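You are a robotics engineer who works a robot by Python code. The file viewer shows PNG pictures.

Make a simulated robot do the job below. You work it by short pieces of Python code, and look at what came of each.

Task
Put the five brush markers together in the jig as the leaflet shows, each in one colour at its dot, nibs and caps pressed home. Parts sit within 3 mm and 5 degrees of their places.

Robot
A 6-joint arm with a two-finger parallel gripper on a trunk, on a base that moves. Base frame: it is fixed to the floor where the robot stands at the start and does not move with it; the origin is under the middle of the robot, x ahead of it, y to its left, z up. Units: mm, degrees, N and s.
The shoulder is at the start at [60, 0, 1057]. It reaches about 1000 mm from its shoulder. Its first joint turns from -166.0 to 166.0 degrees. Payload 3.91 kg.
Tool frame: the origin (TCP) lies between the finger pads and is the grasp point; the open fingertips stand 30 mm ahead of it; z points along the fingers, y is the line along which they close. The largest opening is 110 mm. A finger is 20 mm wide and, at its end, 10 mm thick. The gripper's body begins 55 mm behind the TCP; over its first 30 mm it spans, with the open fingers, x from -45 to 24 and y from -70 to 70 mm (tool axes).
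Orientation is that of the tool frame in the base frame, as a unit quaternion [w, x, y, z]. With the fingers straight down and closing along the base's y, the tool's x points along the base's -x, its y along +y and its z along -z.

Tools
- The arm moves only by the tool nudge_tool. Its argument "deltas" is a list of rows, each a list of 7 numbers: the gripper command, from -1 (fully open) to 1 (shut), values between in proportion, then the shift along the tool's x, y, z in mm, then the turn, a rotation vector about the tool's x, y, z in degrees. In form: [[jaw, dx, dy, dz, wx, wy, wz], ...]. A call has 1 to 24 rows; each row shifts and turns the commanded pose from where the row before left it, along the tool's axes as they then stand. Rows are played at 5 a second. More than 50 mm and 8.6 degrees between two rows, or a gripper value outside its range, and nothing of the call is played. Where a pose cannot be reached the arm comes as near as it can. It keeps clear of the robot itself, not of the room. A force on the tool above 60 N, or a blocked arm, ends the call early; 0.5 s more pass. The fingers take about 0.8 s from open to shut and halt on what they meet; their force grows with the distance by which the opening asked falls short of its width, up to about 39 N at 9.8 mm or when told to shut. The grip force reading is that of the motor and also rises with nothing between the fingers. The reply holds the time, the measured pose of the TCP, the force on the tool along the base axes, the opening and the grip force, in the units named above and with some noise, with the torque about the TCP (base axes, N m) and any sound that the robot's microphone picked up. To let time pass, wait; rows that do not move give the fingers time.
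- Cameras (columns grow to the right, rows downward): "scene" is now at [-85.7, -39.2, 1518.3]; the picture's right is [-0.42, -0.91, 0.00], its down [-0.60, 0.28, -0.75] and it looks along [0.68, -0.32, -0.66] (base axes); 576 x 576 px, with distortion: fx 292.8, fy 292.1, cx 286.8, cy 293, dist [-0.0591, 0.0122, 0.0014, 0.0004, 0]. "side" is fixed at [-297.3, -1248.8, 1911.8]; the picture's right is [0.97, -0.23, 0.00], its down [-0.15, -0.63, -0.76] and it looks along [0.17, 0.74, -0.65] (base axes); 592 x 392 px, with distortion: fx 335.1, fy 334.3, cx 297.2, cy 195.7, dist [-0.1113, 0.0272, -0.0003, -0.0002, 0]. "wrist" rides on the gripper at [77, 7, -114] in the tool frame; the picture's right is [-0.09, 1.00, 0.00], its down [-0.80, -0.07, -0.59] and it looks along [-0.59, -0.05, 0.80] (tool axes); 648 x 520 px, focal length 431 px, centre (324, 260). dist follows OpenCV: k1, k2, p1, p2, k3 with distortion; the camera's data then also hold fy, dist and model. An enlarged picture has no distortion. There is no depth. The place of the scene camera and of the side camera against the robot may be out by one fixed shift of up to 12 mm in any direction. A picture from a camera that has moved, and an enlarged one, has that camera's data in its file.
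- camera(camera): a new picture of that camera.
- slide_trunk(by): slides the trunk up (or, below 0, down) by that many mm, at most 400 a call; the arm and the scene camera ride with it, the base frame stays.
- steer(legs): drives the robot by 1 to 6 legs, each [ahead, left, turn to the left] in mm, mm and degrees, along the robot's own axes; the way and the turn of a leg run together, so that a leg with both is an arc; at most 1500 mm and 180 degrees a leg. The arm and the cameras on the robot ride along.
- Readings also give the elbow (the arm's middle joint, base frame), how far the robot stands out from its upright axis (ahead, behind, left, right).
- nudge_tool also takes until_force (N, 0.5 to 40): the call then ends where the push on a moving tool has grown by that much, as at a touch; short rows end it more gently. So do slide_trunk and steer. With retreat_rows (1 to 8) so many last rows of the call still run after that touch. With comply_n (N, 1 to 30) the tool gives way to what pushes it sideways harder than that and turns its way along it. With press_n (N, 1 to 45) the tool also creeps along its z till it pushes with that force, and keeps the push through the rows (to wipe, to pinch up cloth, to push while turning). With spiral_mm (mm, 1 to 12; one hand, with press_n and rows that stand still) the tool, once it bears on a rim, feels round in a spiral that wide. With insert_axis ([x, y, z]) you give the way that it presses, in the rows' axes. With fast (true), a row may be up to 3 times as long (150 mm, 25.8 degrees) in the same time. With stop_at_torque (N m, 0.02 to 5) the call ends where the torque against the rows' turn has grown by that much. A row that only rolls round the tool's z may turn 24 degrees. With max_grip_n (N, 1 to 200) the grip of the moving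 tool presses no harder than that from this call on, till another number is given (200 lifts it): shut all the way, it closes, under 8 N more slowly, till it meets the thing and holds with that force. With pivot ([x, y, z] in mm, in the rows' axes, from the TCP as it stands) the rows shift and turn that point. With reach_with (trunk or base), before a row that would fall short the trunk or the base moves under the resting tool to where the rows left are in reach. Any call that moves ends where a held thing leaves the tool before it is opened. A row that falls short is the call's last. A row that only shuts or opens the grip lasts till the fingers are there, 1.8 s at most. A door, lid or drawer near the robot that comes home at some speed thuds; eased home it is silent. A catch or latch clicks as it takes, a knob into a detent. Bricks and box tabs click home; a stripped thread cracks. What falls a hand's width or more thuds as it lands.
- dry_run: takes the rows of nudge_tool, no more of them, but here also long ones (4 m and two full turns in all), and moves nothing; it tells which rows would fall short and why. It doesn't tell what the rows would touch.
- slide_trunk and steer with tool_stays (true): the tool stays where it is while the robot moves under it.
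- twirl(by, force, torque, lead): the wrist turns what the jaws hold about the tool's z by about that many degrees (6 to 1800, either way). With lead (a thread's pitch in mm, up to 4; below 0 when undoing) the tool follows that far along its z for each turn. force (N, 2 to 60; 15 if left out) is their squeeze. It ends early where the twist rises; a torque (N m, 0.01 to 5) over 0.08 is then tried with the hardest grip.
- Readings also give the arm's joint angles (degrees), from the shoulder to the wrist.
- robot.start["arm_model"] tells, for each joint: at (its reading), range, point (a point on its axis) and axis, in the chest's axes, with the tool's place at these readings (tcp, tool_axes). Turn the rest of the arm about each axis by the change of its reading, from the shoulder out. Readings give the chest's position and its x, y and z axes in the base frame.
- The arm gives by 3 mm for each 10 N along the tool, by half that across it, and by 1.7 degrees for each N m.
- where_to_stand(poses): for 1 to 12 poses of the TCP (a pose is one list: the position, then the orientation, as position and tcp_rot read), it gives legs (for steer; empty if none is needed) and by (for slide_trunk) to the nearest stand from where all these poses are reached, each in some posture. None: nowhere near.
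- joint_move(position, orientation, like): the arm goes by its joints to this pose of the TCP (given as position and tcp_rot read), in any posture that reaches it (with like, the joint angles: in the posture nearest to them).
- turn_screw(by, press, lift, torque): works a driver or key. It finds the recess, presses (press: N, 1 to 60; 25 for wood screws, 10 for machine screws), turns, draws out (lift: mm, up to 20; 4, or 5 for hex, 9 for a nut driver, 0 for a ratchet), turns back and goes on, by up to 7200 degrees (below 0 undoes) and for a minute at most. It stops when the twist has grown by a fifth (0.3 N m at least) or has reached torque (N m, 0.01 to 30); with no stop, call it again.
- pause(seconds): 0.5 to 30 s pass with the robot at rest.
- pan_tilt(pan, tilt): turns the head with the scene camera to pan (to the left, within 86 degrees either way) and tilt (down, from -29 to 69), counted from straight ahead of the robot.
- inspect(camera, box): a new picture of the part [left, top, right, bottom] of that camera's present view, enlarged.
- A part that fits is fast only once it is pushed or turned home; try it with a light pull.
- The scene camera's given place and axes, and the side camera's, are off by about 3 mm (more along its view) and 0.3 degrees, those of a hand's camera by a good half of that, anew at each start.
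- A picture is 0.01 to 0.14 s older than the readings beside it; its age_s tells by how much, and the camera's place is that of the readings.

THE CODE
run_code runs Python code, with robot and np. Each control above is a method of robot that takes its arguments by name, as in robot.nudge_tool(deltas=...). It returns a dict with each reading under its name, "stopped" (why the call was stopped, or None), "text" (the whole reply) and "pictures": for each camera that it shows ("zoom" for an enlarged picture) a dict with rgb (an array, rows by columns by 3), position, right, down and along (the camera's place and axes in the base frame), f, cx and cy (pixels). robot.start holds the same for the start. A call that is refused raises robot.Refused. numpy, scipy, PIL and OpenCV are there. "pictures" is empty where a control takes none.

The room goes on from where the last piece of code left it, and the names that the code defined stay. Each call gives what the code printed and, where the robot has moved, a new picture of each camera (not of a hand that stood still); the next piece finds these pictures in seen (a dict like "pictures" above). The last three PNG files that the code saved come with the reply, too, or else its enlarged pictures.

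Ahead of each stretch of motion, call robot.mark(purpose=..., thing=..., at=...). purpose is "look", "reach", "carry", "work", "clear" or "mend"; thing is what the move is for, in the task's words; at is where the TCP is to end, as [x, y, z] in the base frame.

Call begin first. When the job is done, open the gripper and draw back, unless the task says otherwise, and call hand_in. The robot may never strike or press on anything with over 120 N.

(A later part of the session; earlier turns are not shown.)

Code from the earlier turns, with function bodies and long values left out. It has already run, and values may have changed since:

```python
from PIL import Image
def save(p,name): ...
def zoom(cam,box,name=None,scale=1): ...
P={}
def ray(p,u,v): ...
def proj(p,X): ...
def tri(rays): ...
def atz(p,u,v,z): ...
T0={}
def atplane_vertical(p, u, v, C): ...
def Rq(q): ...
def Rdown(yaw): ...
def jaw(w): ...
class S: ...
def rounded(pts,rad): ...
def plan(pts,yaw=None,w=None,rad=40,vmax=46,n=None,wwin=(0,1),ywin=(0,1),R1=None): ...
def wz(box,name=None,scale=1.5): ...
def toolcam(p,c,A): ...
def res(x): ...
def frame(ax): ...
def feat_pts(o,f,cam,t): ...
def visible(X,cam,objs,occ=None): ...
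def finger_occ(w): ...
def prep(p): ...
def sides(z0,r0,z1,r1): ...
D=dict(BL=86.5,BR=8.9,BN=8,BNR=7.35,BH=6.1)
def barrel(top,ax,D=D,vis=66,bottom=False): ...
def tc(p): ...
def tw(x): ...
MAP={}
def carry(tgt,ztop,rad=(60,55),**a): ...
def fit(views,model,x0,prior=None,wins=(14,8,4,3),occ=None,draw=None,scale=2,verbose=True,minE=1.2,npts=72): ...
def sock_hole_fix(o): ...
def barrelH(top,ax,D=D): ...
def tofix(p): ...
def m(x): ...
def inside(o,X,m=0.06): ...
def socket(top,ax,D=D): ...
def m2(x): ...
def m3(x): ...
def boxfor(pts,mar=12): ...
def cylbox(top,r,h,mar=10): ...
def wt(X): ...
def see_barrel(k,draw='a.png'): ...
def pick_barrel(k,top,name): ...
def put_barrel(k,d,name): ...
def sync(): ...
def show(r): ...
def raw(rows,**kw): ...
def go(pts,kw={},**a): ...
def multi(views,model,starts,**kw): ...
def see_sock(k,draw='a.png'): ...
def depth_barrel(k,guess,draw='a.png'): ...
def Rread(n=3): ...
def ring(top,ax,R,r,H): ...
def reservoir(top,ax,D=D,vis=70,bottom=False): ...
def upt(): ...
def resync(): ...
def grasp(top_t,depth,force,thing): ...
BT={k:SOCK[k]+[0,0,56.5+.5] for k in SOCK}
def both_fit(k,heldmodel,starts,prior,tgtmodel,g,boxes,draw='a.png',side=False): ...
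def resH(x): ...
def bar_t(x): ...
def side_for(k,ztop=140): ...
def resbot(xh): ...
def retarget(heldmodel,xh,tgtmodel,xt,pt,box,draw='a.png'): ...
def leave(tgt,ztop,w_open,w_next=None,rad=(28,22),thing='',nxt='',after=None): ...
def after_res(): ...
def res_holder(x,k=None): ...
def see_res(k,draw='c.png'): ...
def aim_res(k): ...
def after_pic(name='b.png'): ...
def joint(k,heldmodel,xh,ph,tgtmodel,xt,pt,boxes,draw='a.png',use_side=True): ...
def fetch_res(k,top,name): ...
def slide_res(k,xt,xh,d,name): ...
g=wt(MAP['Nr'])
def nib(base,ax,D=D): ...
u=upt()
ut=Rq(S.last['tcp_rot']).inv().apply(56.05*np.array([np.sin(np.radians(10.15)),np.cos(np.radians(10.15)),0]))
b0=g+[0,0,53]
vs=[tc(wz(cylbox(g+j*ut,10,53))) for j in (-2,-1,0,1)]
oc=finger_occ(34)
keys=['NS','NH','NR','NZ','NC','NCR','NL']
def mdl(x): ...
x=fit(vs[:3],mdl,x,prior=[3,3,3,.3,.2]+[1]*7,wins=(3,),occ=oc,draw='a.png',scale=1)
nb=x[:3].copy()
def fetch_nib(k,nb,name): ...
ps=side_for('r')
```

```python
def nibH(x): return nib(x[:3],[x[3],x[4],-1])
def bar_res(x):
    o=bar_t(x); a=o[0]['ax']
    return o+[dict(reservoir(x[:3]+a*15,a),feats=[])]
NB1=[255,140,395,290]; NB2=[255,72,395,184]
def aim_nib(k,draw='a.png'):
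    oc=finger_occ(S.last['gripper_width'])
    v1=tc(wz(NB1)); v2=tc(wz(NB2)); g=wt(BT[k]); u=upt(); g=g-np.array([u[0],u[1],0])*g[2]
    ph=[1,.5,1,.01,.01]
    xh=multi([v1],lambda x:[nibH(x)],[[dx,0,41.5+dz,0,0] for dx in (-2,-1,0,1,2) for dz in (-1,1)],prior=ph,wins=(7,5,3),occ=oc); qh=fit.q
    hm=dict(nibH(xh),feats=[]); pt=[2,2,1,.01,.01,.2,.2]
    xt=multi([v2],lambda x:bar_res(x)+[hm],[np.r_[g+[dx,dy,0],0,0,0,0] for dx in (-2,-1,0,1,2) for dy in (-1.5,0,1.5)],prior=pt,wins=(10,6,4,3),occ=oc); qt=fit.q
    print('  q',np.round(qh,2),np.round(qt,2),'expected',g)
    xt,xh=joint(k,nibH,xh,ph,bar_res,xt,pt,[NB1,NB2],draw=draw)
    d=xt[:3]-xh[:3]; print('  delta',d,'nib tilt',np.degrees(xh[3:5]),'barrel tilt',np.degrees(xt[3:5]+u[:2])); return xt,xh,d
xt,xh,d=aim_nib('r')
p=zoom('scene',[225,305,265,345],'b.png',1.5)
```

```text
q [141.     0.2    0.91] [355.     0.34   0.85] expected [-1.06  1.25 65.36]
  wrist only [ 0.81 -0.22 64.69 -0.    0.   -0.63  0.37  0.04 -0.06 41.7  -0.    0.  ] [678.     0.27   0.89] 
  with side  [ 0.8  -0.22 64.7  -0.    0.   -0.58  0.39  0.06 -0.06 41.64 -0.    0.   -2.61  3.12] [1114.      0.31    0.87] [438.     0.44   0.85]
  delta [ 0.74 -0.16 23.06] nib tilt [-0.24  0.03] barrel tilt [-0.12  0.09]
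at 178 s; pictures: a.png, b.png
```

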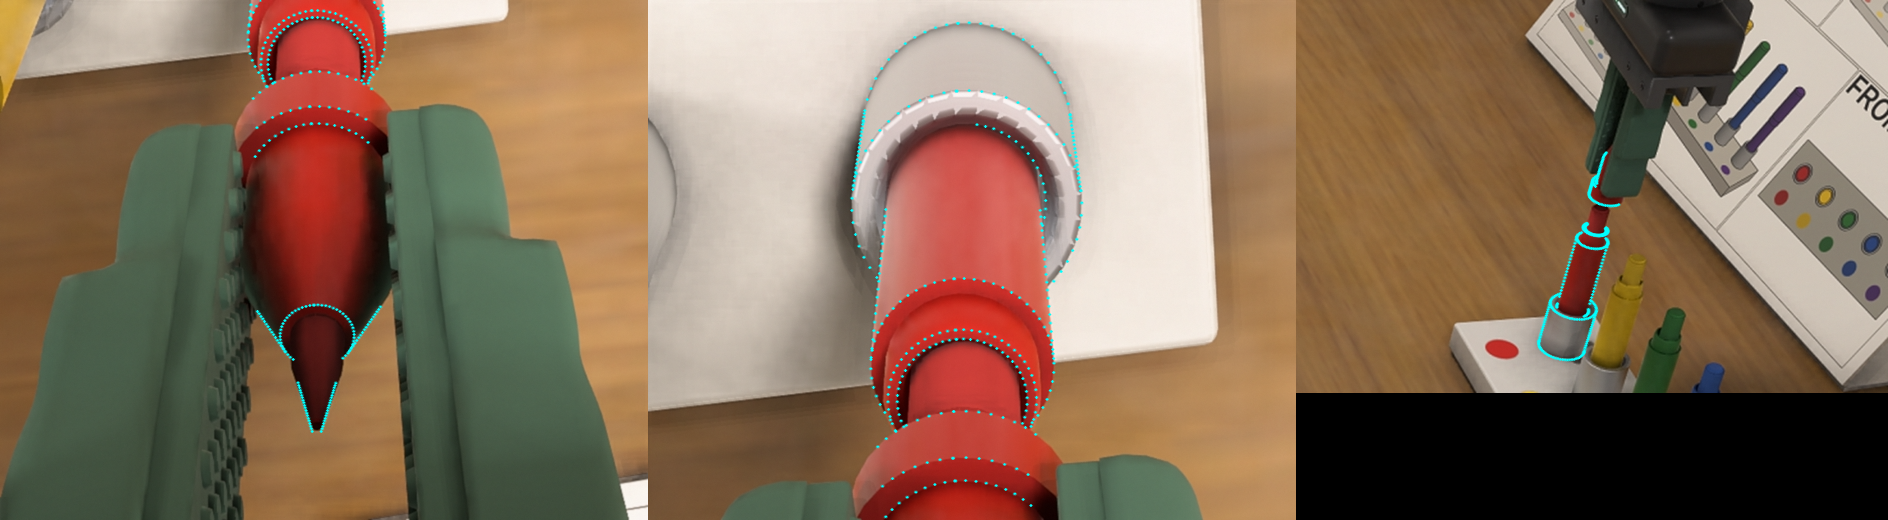

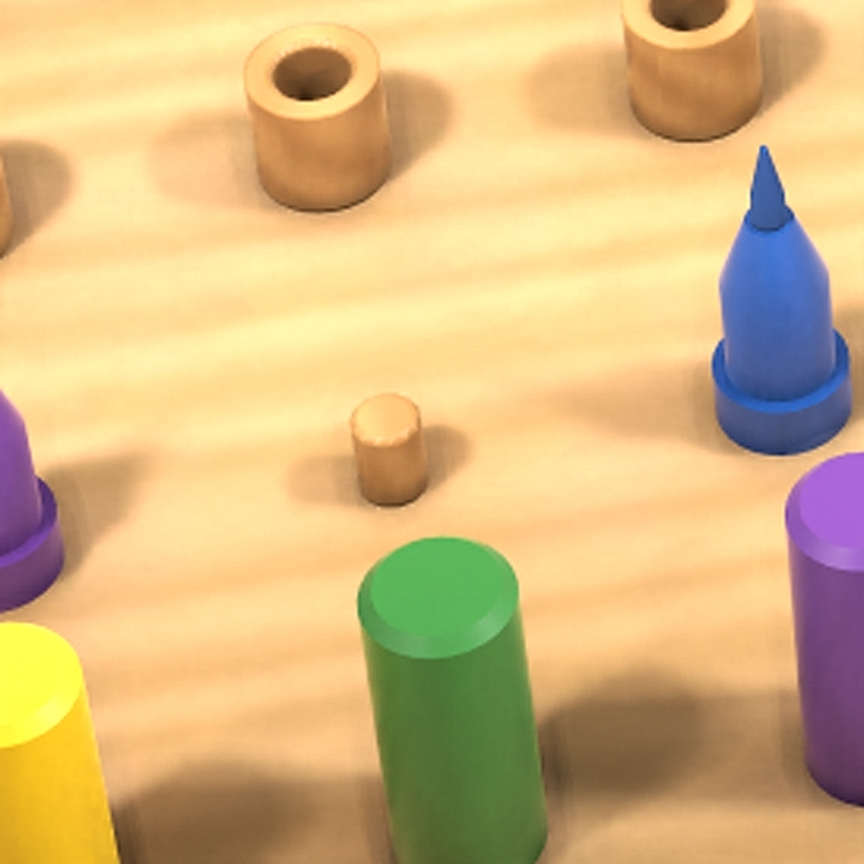

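```python
robot.mark(purpose='carry',thing='red nib',at=tw(d).round(1).tolist())
rows=[[1,d[0]*.6,d[1]*.6,2.5,0,0,0],[1,d[0]*.3,d[1]*.3,4,0,0,0]]+[[1,0,0,z,0,0,0] for z in (4,4,4,2.5,d[2]-21-.5)]
r=raw(rows,until_force=4)
def sock_only(x):
    u=upt(); return [socket(x[:3],u)]
def check_nib(xt,xh,dz,draw='a.png'):
    oc=finger_occ(S.last['gripper_width']); v=[tc(wz([250,90,400,290]))]; v2=tc(wz([255,85,395,197]))
    ph=[.5,.3,1,.01,.01]
    xh2=multi(v,lambda x:[nibH(x)],[xh+[0,0,z,0,0] for z in (0,-1.2,-2.4)],prior=ph,wins=(6,4,3),occ=oc); qh=fit.q
    hm=dict(nibH(xh2),feats=[])
    st=[np.r_[xh2[0]+dx,xh2[1]+dy,xt[2]-dz,xt[3:]] for dx,dy in ((0,0),(1,1),(-1,1),(1,-1),(-1,-1))]
    x=multi([v2],lambda x:bar_t(x)+[hm],st,prior=[2,2,1.5,.01,.01,.2,.2],wins=(10,6,4,3),occ=oc); qt=fit.q
    x=fit(v+[v2],lambda x:bar_t(x[:7])+[nibH(x[7:])],np.r_[x,xh2],prior=[2,2,1.5,.01,.01,.2,.2]+ph,wins=(4,3),occ=oc,draw=draw,scale=1.3)
    e=x[:3]-x[7:10]; print('  q',np.round(qh,2),np.round(qt,2),'neck top - nib base',e,' gap to shoulder',e[2]+8); return x[:7],x[7:],e
xt,xh,e=check_nib(xt,xh,d[2]-.5)
```

```text
t 180.4 pos [618.4, -32.1, 988.5] rot [ 0.   -0.11 -8.72] F [-1.0, 0.7, 0.1] T [0.0, -0.01, 0.01] w 14.6 gf 28.6 stop None
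    ["joints allow a turn about the tool's z of: [130.0, -210.0]"]
   reading-cmd [-0.45 -0.84 -1.48]
  fit [ 0.63  0.52 41.58 -0.    0.   -0.77  0.35 -0.06 -0.1  41.99 -0.01  0.  ] n 646 med 0.24 inl 0.88
  q [133.     0.18   0.92] [234.     0.27   0.85] neck top - nib base [ 0.7   0.61 -0.41]  gap to shoulder 7.592601295918882
at 180 s; pictures: scene, wrist, side, a.png
```

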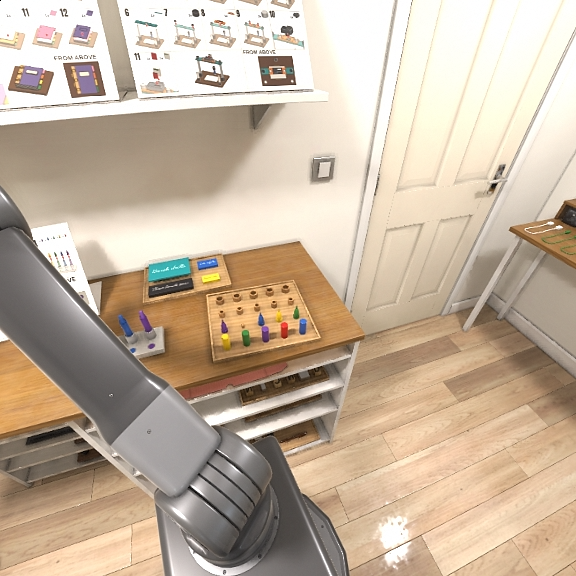

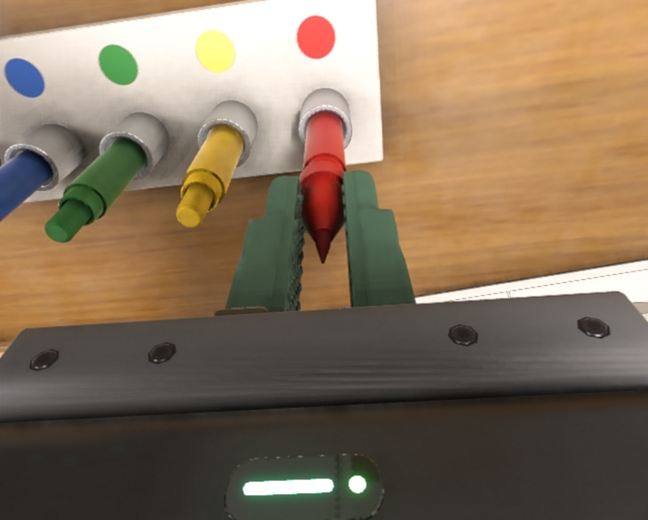

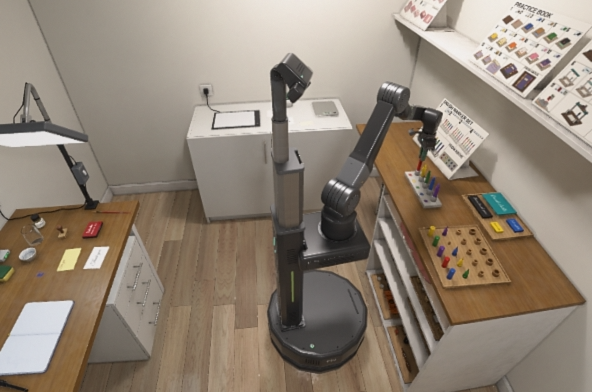

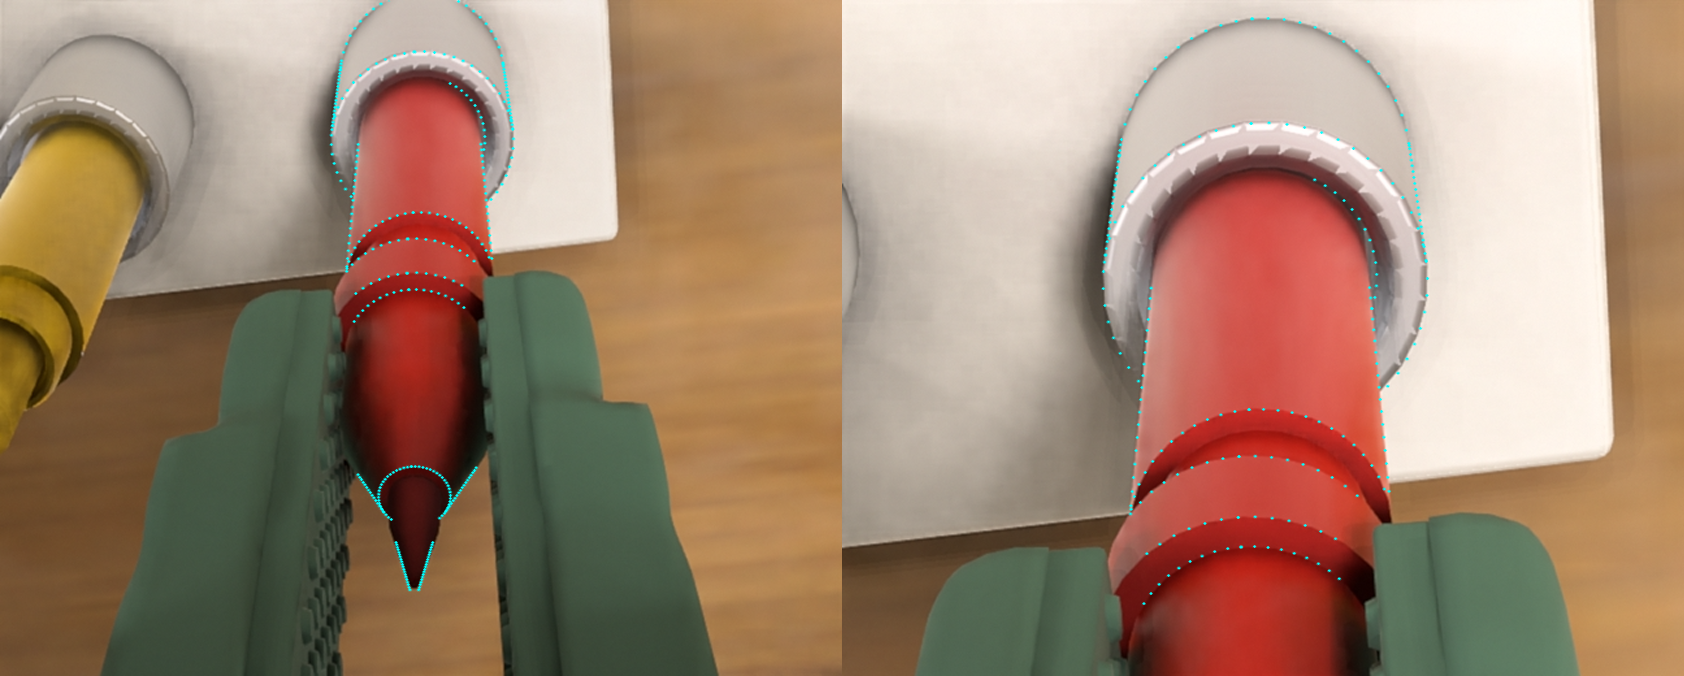

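```python
robot.mark(purpose='work',thing='red nib',at=tw([e[0],e[1],e[2]+8]).round(1).tolist())
z0=S.last['position'][2]
rows=[[1,e[0]*.7,e[1]*.9,.3,0,0,0]]+[[1,0,0,1.3,0,0,0]]*12
r=raw(rows,until_force=15)
print(r['text'])
xt,xh,e=check_nib(xt,xh,z0-r['position'][2])
```

```text
t 183.3 pos [618.2, -31.3, 980.7] rot [-0.23 -0.11 -8.72] F [0.7, -0.6, 12.8] T [-0.15, 0.02, 0.02] w 14.6 gf 29.0 stop None
    ["joints allow a turn about the tool's z of: [130.0, -210.0]", 'heard: snap']
   reading-cmd [-0.25 -0.66  6.62]
clock: 183.3
position: [618.2, -31.3, 980.7]
tcp_rot: [0.001, 0.076, 0.997, -0.002]
contact_force: [0.7, -0.6, 12.8]
ft_torque: [-0.15, 0.02, 0.02]
gripper_width: 14.6
gripper_force: 29.0
joint angles: [-34.6, 50.0, 0.0, 63.0, -0.2, 67.1, 43.4]
elbow: [321.0, -152.8, 1369.8]
joints allow a turn about the tool's z of: [130.0, -210.0]
trunk travel left (down, up): [-472.0, 68.0]
robot x, y, heading: [18.9, -321.3, 0.0]
stands out: [649.0, 280.0, 401.0, 280.0]
chest position: [18.9, -323.2, 1057.7]
chest axes: [[1.0, 0.0, -0.0005], [0.0, 1.0, -0.0006], [0.0005, 0.0006, 1.0]]
head pan, tilt: [-25.1, 41.5]
heard: snap
  fit [ 0.53 -0.1  33.14  0.    0.01 -0.74 -0.48 -0.11 -0.18 41.96 -0.01  0.01] n 565 med 0.21 inl 0.91
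  q [118.     0.14   0.93] [206.     0.27   0.86] neck top - nib base [ 0.64  0.08 -8.83]  gap to shoulder -0.825583271957619
at 183 s; pictures: scene, wrist, side, a.png
```

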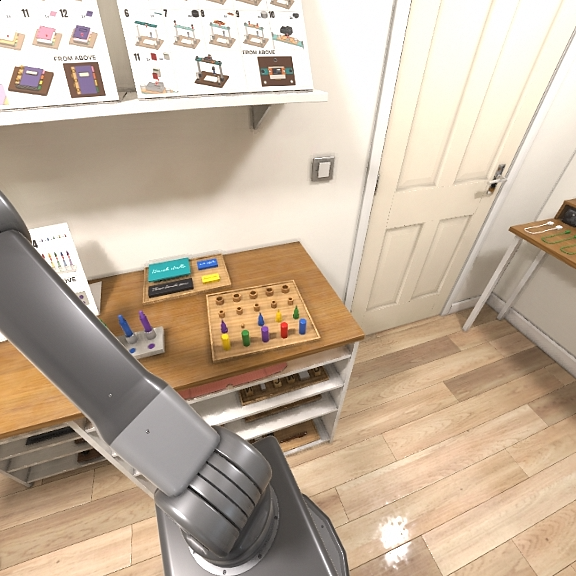

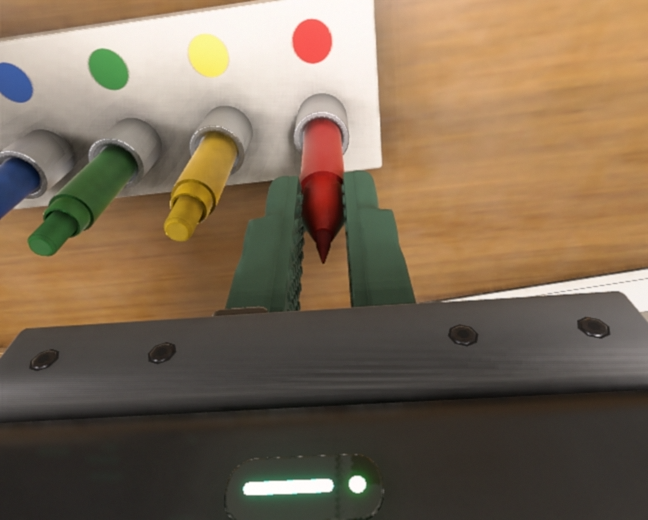

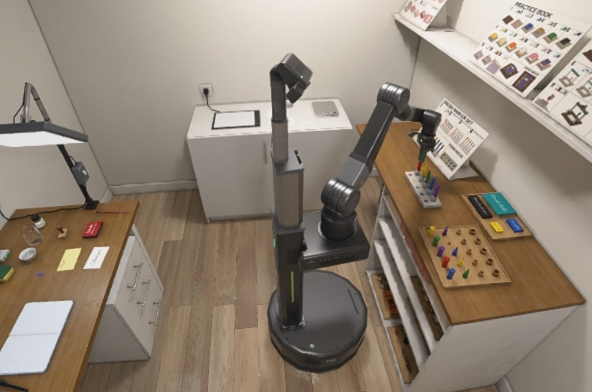

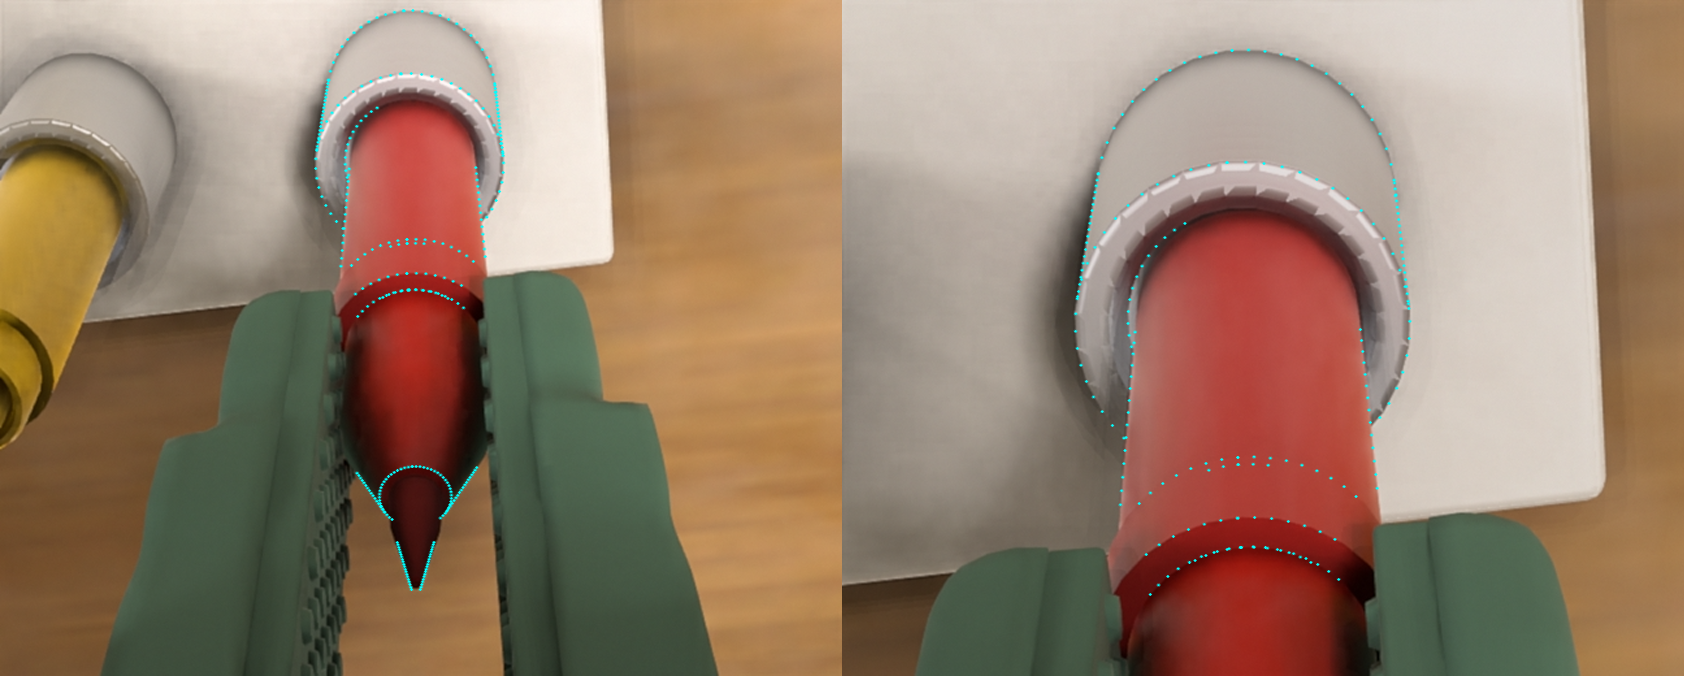

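```python
zh=S.last['position'][2]
back=zh-S.pos[2]; print(back)
robot.mark(purpose='work',thing='red nib',at=[*S.pos[:2].round(1).tolist(),zh+4.5])
tot=back+1.4+4
r=raw([[1,0,0,-tot*f,0,0,0] for f in (.3,.35,.2,.15)])
p=wz([255,85,395,197],'a.png',1.5)
ps=side_for('r'); Image.fromarray(ps['rgb'][100:393,180:450]).resize((1080,1172),Image.LANCZOS).save('c.png')
```

```text
6.61761988265755
t 184.3 pos [619.8, -29.6, 984.3] rot [-0.23  0.   -8.83] F [0.0, -0.6, -0.9] T [-0.13, -0.02, 0.0] w 14.6 gf 28.3 stop None
    ["joints allow a turn about the tool's z of: [130.0, -210.0]"]
   reading-cmd [ 1.35  1.04 -1.8 ]
at 184 s; pictures: scene, wrist, side, a.png, c.png
```

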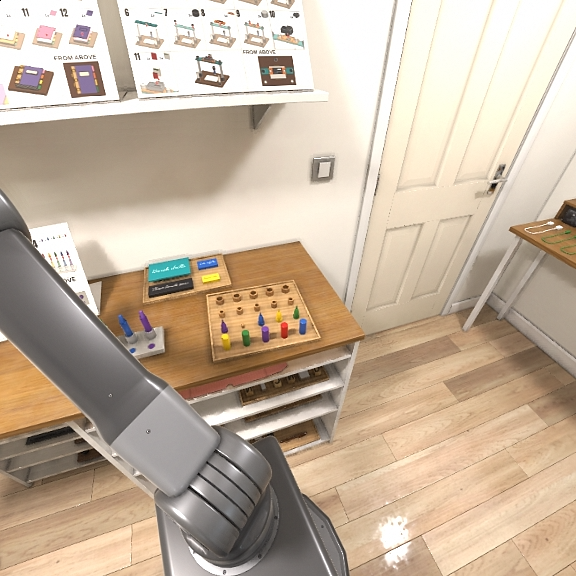

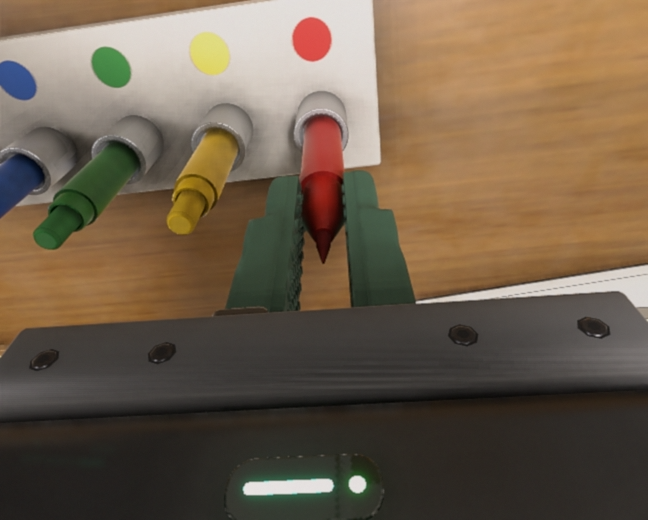

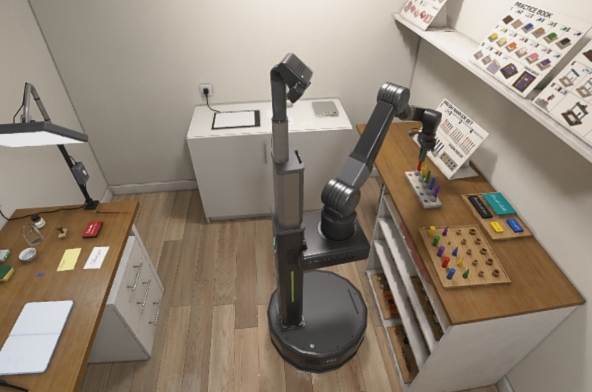

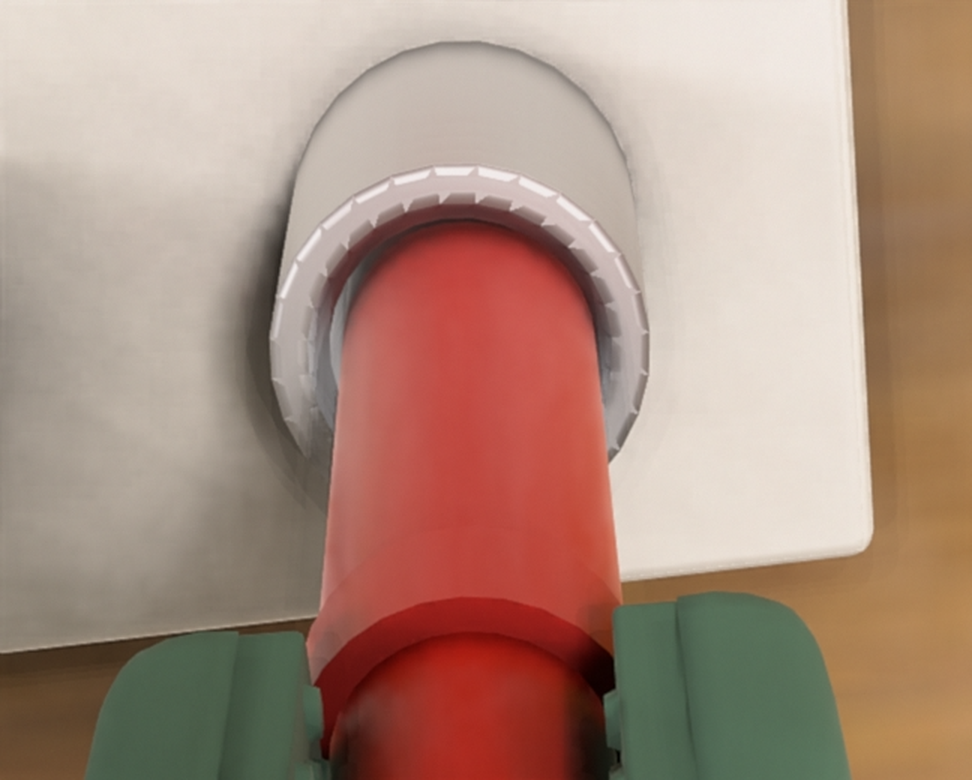

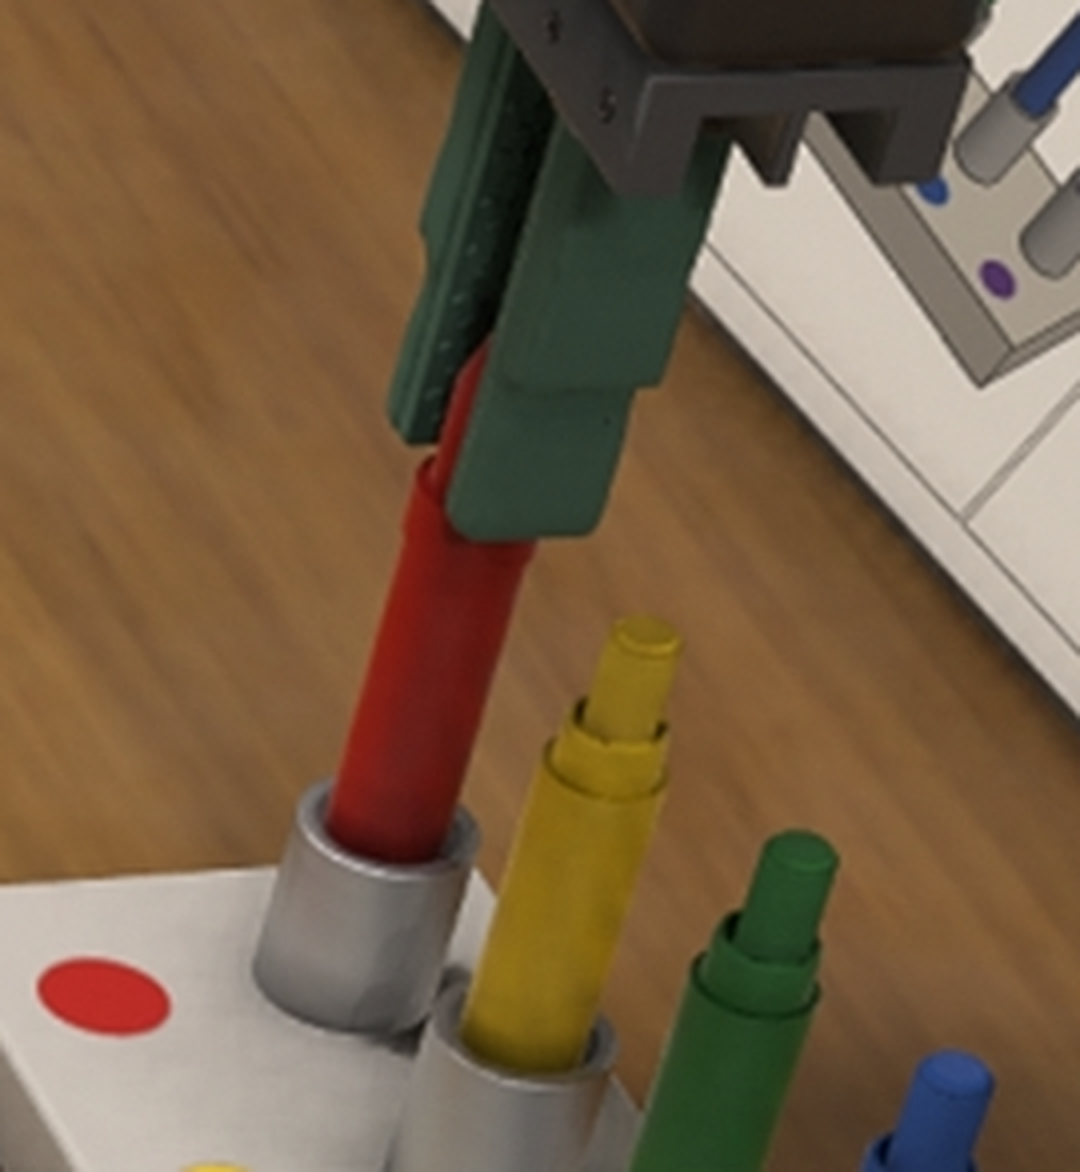

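```python
def setdown(name,dist):
    robot.mark(purpose='carry',thing=name,at=(np.array(S.last['position'])-[0,0,dist]).round(1).tolist())
    return raw([[1,0,0,z,0,0,0] for z in (dist*.45,dist*.35,1.0,1.0,1.0,1.0)],until_force=3)
def see_nib(k,draw='c.png'):
    g=wt(MAP['N'+k])+[0,0,52.7]; u=upt(); p=tc(wz(cylbox(g-[0,0,52.7],10,53))); oc=finger_occ(S.last['gripper_width'])
    m_=lambda x:[nib(x[:3],[x[3],x[4],-1])]; pr=[3,3,1,.003,.003]
    x=multi([p],m_,[np.r_[g+[dx,dy,0],u[:2]] for dx in (-2,-1,0,1,2) for dy in (-1.5,0,1.5)],prior=pr,wins=(10,6,4,3),occ=oc)
    x=fit([p],m_,x,prior=pr,wins=(3,),occ=oc,draw=draw,scale=1.2)
    print('  expected',g,'found',x[:3]); return x[:3]
r=setdown('red nib',3.6)
r=leave(MAP['Ny']+[0,0,43],1052,34,rad=(22,90),thing='red nib',nxt='yellow nib')
nb=see_nib('y')
p=zoom('scene',[45,285,135,372],'b.png',1.5)
```

```text
t 186.2 pos [619.2, -30.2, 981.6] rot [-0.34 -0.11 -8.83] F [0.9, -2.1, 0.6] T [-0.15, -0.05, 0.01] w 14.6 gf 28.9 stop stopped in row 6: the force on the tool changed by as much as was asked; the commanded pose now lies on the row's line, as far along as the tool got
    ["joints allow a turn about the tool's z of: [130.0, -210.0]", "stopped in row 6: the force on the tool changed by as much as was asked; the commanded pose now lies on the row's line, as far along as the tool got"]
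   reading-cmd [0.75 0.44 0.  ]
t 187.1 pos [618.6, -28.8, 981.2] rot [-0.34  0.   -8.72] F [0.4, 0.4, -0.1] T [-0.01, 0.0, 0.03] w 33.6 gf 0.1 stop None
    ['mean force: [0.26, -0.83, 0.18]', "joints allow a turn about the tool's z of: [130.0, -210.0]"]
t 191.8 pos [508.7, -604.5, 938.7] rot [-0.11  0.11 -8.72] F [-0.5, -0.4, 0.0] T [0.0, -0.03, 0.03] w 33.6 gf 0.0 stop None
    ["joints allow a turn about the tool's z of: [190.0, -150.0]"]
   reading-cmd [ 1.03  0.95 -4.93]
  fit [ 0.46  0.28 91.4   0.   -0.  ] n 245 med 0.18 inl 0.93
  expected [ 0.88 -1.09 90.77] found [ 0.46  0.28 91.4 ]
at 192 s; pictures: scene, wrist, side, c.png, b.png
```

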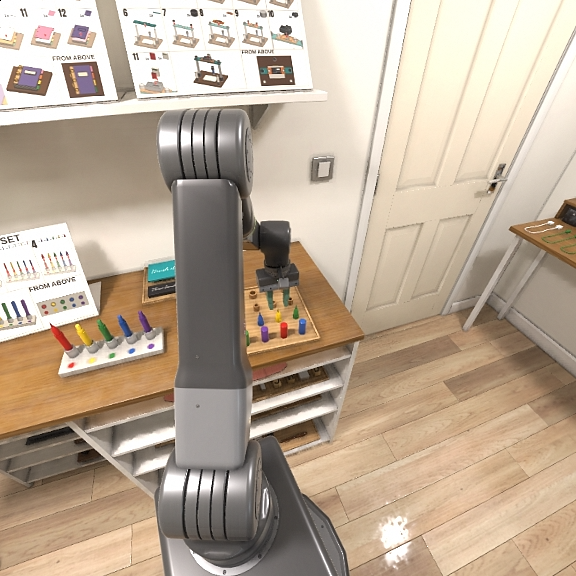

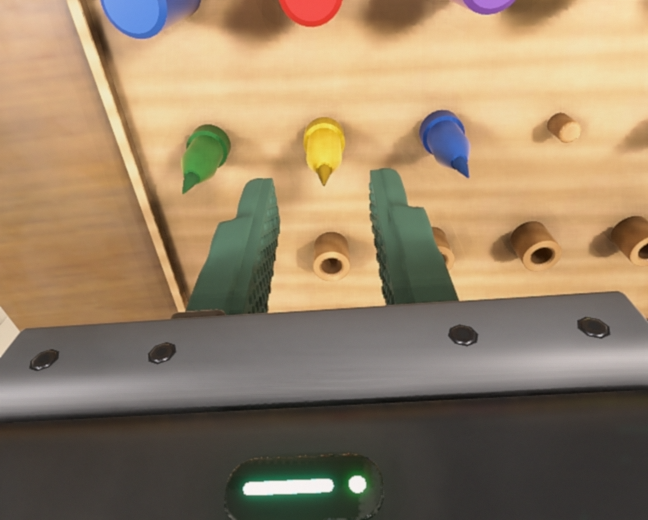

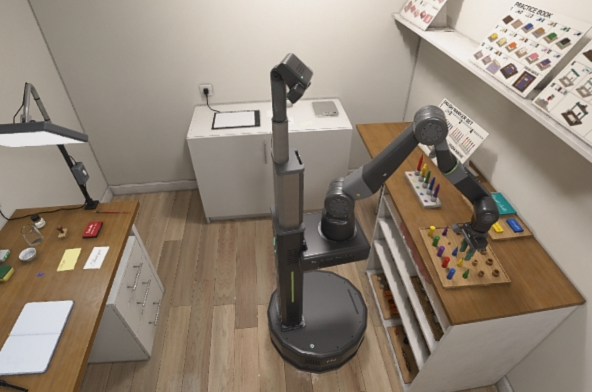

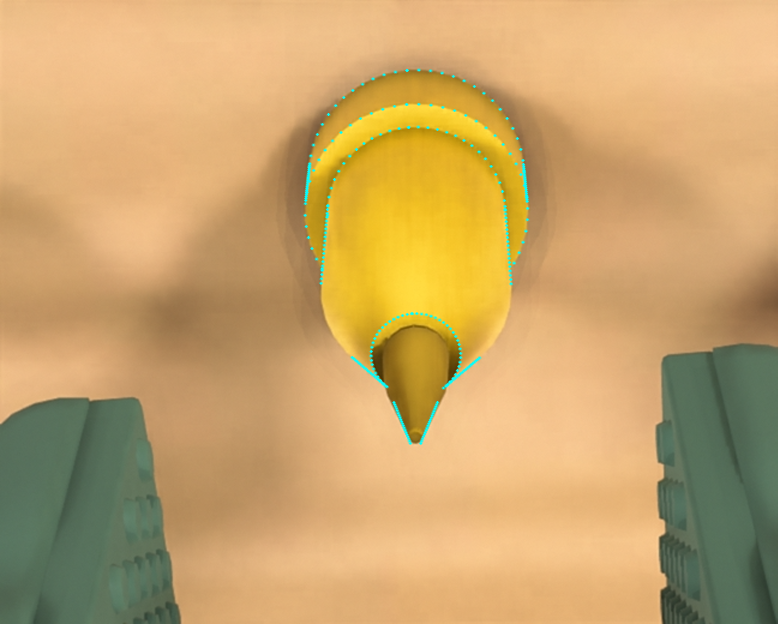

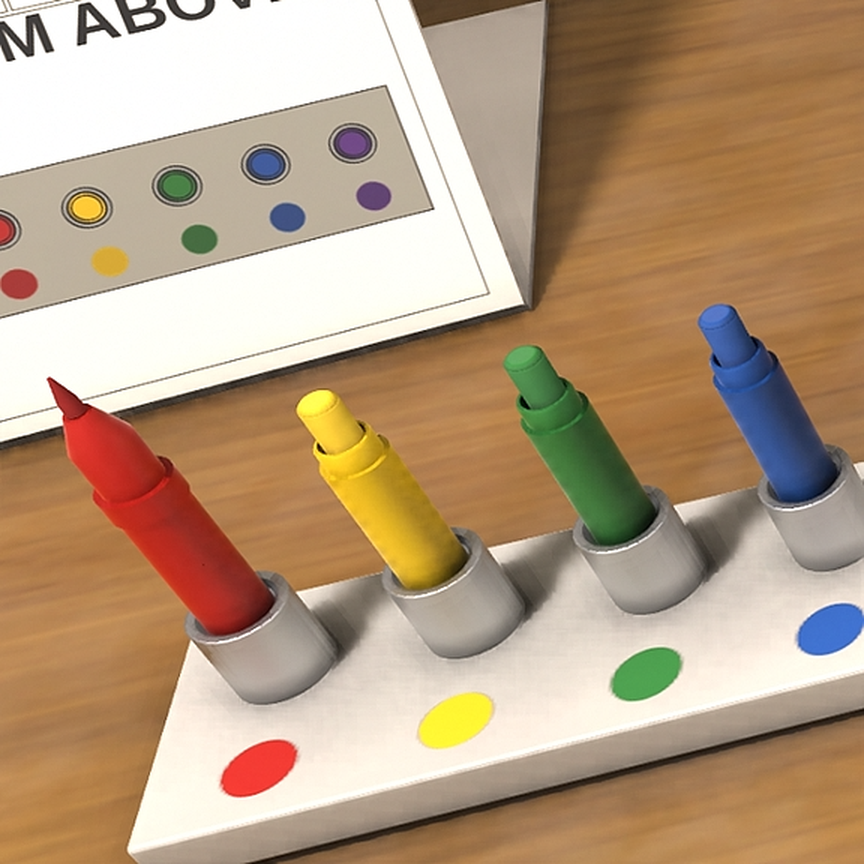

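```python
def fetch_nib(k,nb,name):
    S.pos=.25*S.pos+.75*np.array(S.last['position'])
    r=grasp(nb-[0,0,52.7],41.0,35,name); assert 12<r['gripper_width']<16.5 and not r['stopped']
    S.pos=.4*S.pos+.6*np.array(r['position'])
    tgt=BT[k]+[-.5,0,15+41.5+10]
    robot.mark(purpose='carry',thing=name,at=tgt.round(1).tolist())
    return carry(tgt,1042,rad=(100,26))
r=fetch_nib('y',nb,'yellow nib')
xt,xh,d=aim_nib('y')
```

```text
t 194.4 pos [509.3, -604.5, 892.8] rot [ 0.11  0.23 -8.26] F [-0.4, -1.2, 0.3] T [-0.01, 0.01, -0.02] w 14.5 gf 34.6 stop None
    ['mean force: [0.1, 0.06, -0.07]', "joints allow a turn about the tool's z of: [190.0, -150.0]"]
   reading-cmd [ 1.28 -0.11  2.57]
t 199.1 pos [612.0, -82.9, 1015.7] rot [ 0.    0.23 -8.26] F [0.1, -0.3, -0.6] T [0.0, -0.02, -0.01] w 14.5 gf 34.7 stop None
    ["joints allow a turn about the tool's z of: [130.0, -210.0]"]
   reading-cmd [-1.45  0.36  2.16]
  q [143.     0.24   0.92] [340.     0.31   0.86] expected [-2.26 -0.05 68.66]
  wrist only [-1.3   0.26 68.   -0.01  0.   -0.45 -0.49  1.   -0.05 44.79  0.    0.  ] [644.     0.25   0.9 ] 
  with side  [-1.33  0.25 68.05 -0.01  0.   -0.39 -0.47  0.95 -0.05 44.91 -0.    0.   -1.92  2.53] [1102.      0.31    0.86] [458.     0.44   0.76]
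  delta [-2.28  0.3  23.14] nib tilt [-0.03  0.06] barrel tilt [-0.11  0.04]
at 199 s; pictures: scene, wrist, side, a.png
```

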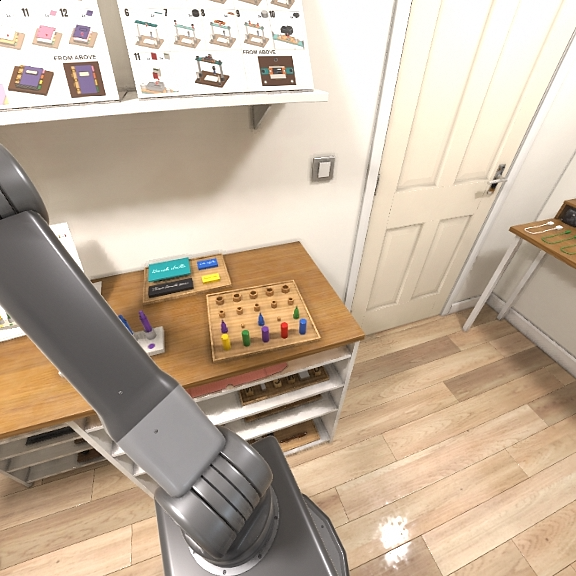

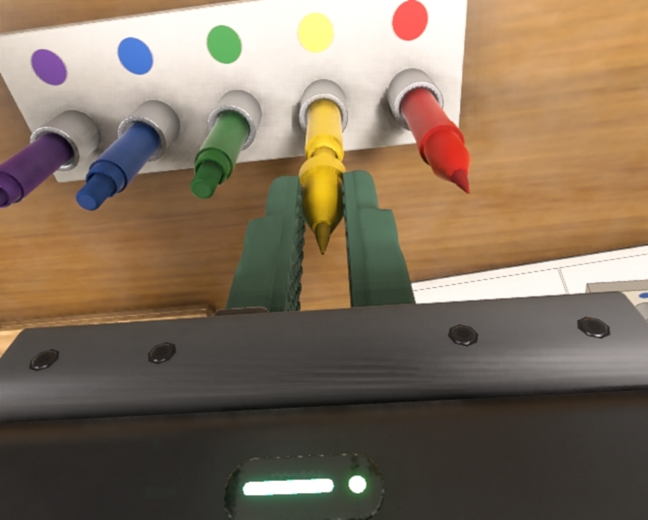

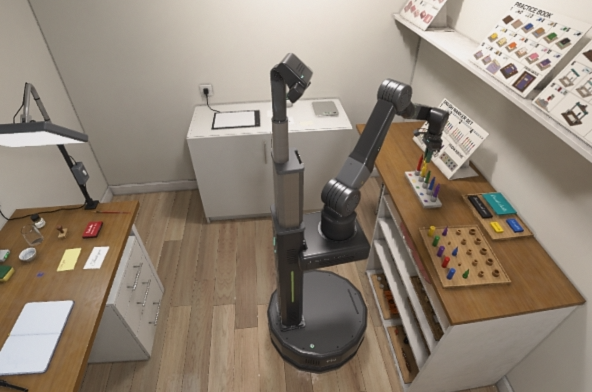

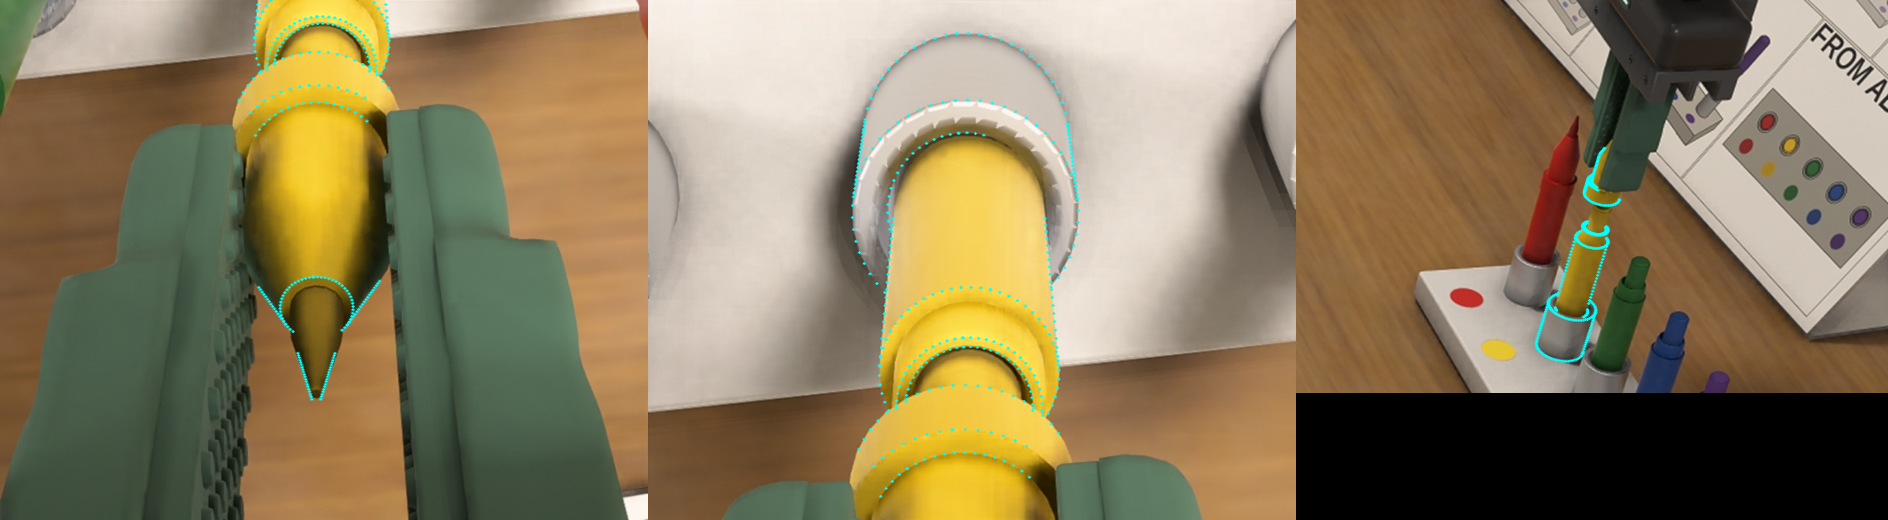

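```python
def lower_nib(xt,xh,d,name):
    robot.mark(purpose='carry',thing=name,at=tw(d).round(1).tolist())
    L=d[2]-1.2; z0=S.last['position'][2]
    rest=(L-2-3.5-2.5-1.5)/3
    rows=[[1,d[0]*.55,d[1]*.55,2,0,0,0],[1,d[0]*.35,d[1]*.35,3.5,0,0,0]]+[[1,0,0,z,0,0,0] for z in (rest,rest,rest,2.5,1.5)]
    r=raw(rows,until_force=4)
    return check_nib(xt,xh,z0-r['position'][2],draw='a.png')
def press(e,gap,name,F=17):
    robot.mark(purpose='work',thing=name,at=tw([e[0],e[1],gap]).round(1).tolist())
    z0=S.last['position'][2]; n=int(np.ceil((gap+8.5-.3)/1.4))
    r=raw([[1,e[0]*.8,e[1]*.8,.3,0,0,0]]+[[1,0,0,1.4,0,0,0]]*n,until_force=F)
    return r,z0-r['position'][2]
def pull(name,draw='b.png',box=[255,85,395,197]):
    zh=S.last['position'][2]; back=max(0,S.last['contact_force'][2])*0.58
    robot.mark(purpose='work',thing=name,at=[*S.pos[:2].round(1).tolist(),zh+4.5])
    tot=back+4.5
    r=raw([[1,0,0,-tot*f,0,0,0] for f in (.3,.35,.2,.15)])
    wz(box,draw,1.0); print('  lifted',r['position'][2]-zh); return r['position'][2]-zh
xt,xh,e=lower_nib(xt,xh,d,'yellow nib')
assert np.hypot(e[0],e[1])<1.8 and fit.q[2]>.8
r,went=press(e,e[2]+8,'yellow nib')
xt,xh,e=check_nib(xt,xh,went,draw='c.png')
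assert 'snap' in r['text']
lift=pull('yellow nib')
```

```text
t 201.0 pos [615.2, -84.8, 995.4] rot [ 0.    0.23 -8.26] F [-0.7, -0.9, 0.0] T [0.01, 0.02, -0.06] w 14.5 gf 34.4 stop None
    ["joints allow a turn about the tool's z of: [130.0, -210.0]"]
   reading-cmd [-0.32 -1.5   3.8 ]
  fit [ 2.02  1.11 45.87 -0.01 -0.   -0.56 -0.34  0.88 -0.09 45.04 -0.    0.  ] n 680 med 0.22 inl 0.9
  q [144.     0.15   0.93] [244.     0.27   0.87] neck top - nib base [1.14 1.21 0.82]  gap to shoulder 8.822522234462639
t 204.5 pos [613.6, -82.5, 984.5] rot [ 0.    0.23 -8.26] F [-0.1, -0.5, 2.3] T [-0.03, 0.06, 0.0] w 14.5 gf 34.5 stop stopped in row 14: the force on the tool changed by as much as was asked; the commanded pose now lies on the row's line, as far along as the tool got
    ["joints allow a turn about the tool's z of: [130.0, -210.0]", 'heard: snap', "stopped in row 14: the force on the tool changed by as much as was asked; the commanded pose now lies on the row's line, as far along as the tool got"]
   reading-cmd [-1.16 -0.29  0.  ]
  fit [ 1.06 -0.11 36.79 -0.01  0.   -0.51 -0.55  0.93 -0.06 44.93 -0.    0.  ] n 580 med 0.23 inl 0.88
  q [132.     0.17   0.89] [206.     0.27   0.86] neck top - nib base [ 0.13 -0.05 -8.15]  gap to shoulder -0.1466865959044199
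t 205.5 pos [614.0, -84.0, 990.0] rot [ 0.    0.23 -8.26] F [0.1, 0.1, -0.2] T [-0.01, -0.02, 0.01] w 14.5 gf 34.6 stop None
    ["joints allow a turn about the tool's z of: [130.0, -210.0]"]
   reading-cmd [-0.76 -1.79 -0.33]
  lifted 5.5
at 206 s; pictures: scene, wrist, side, a.png, c.png, b.png
```

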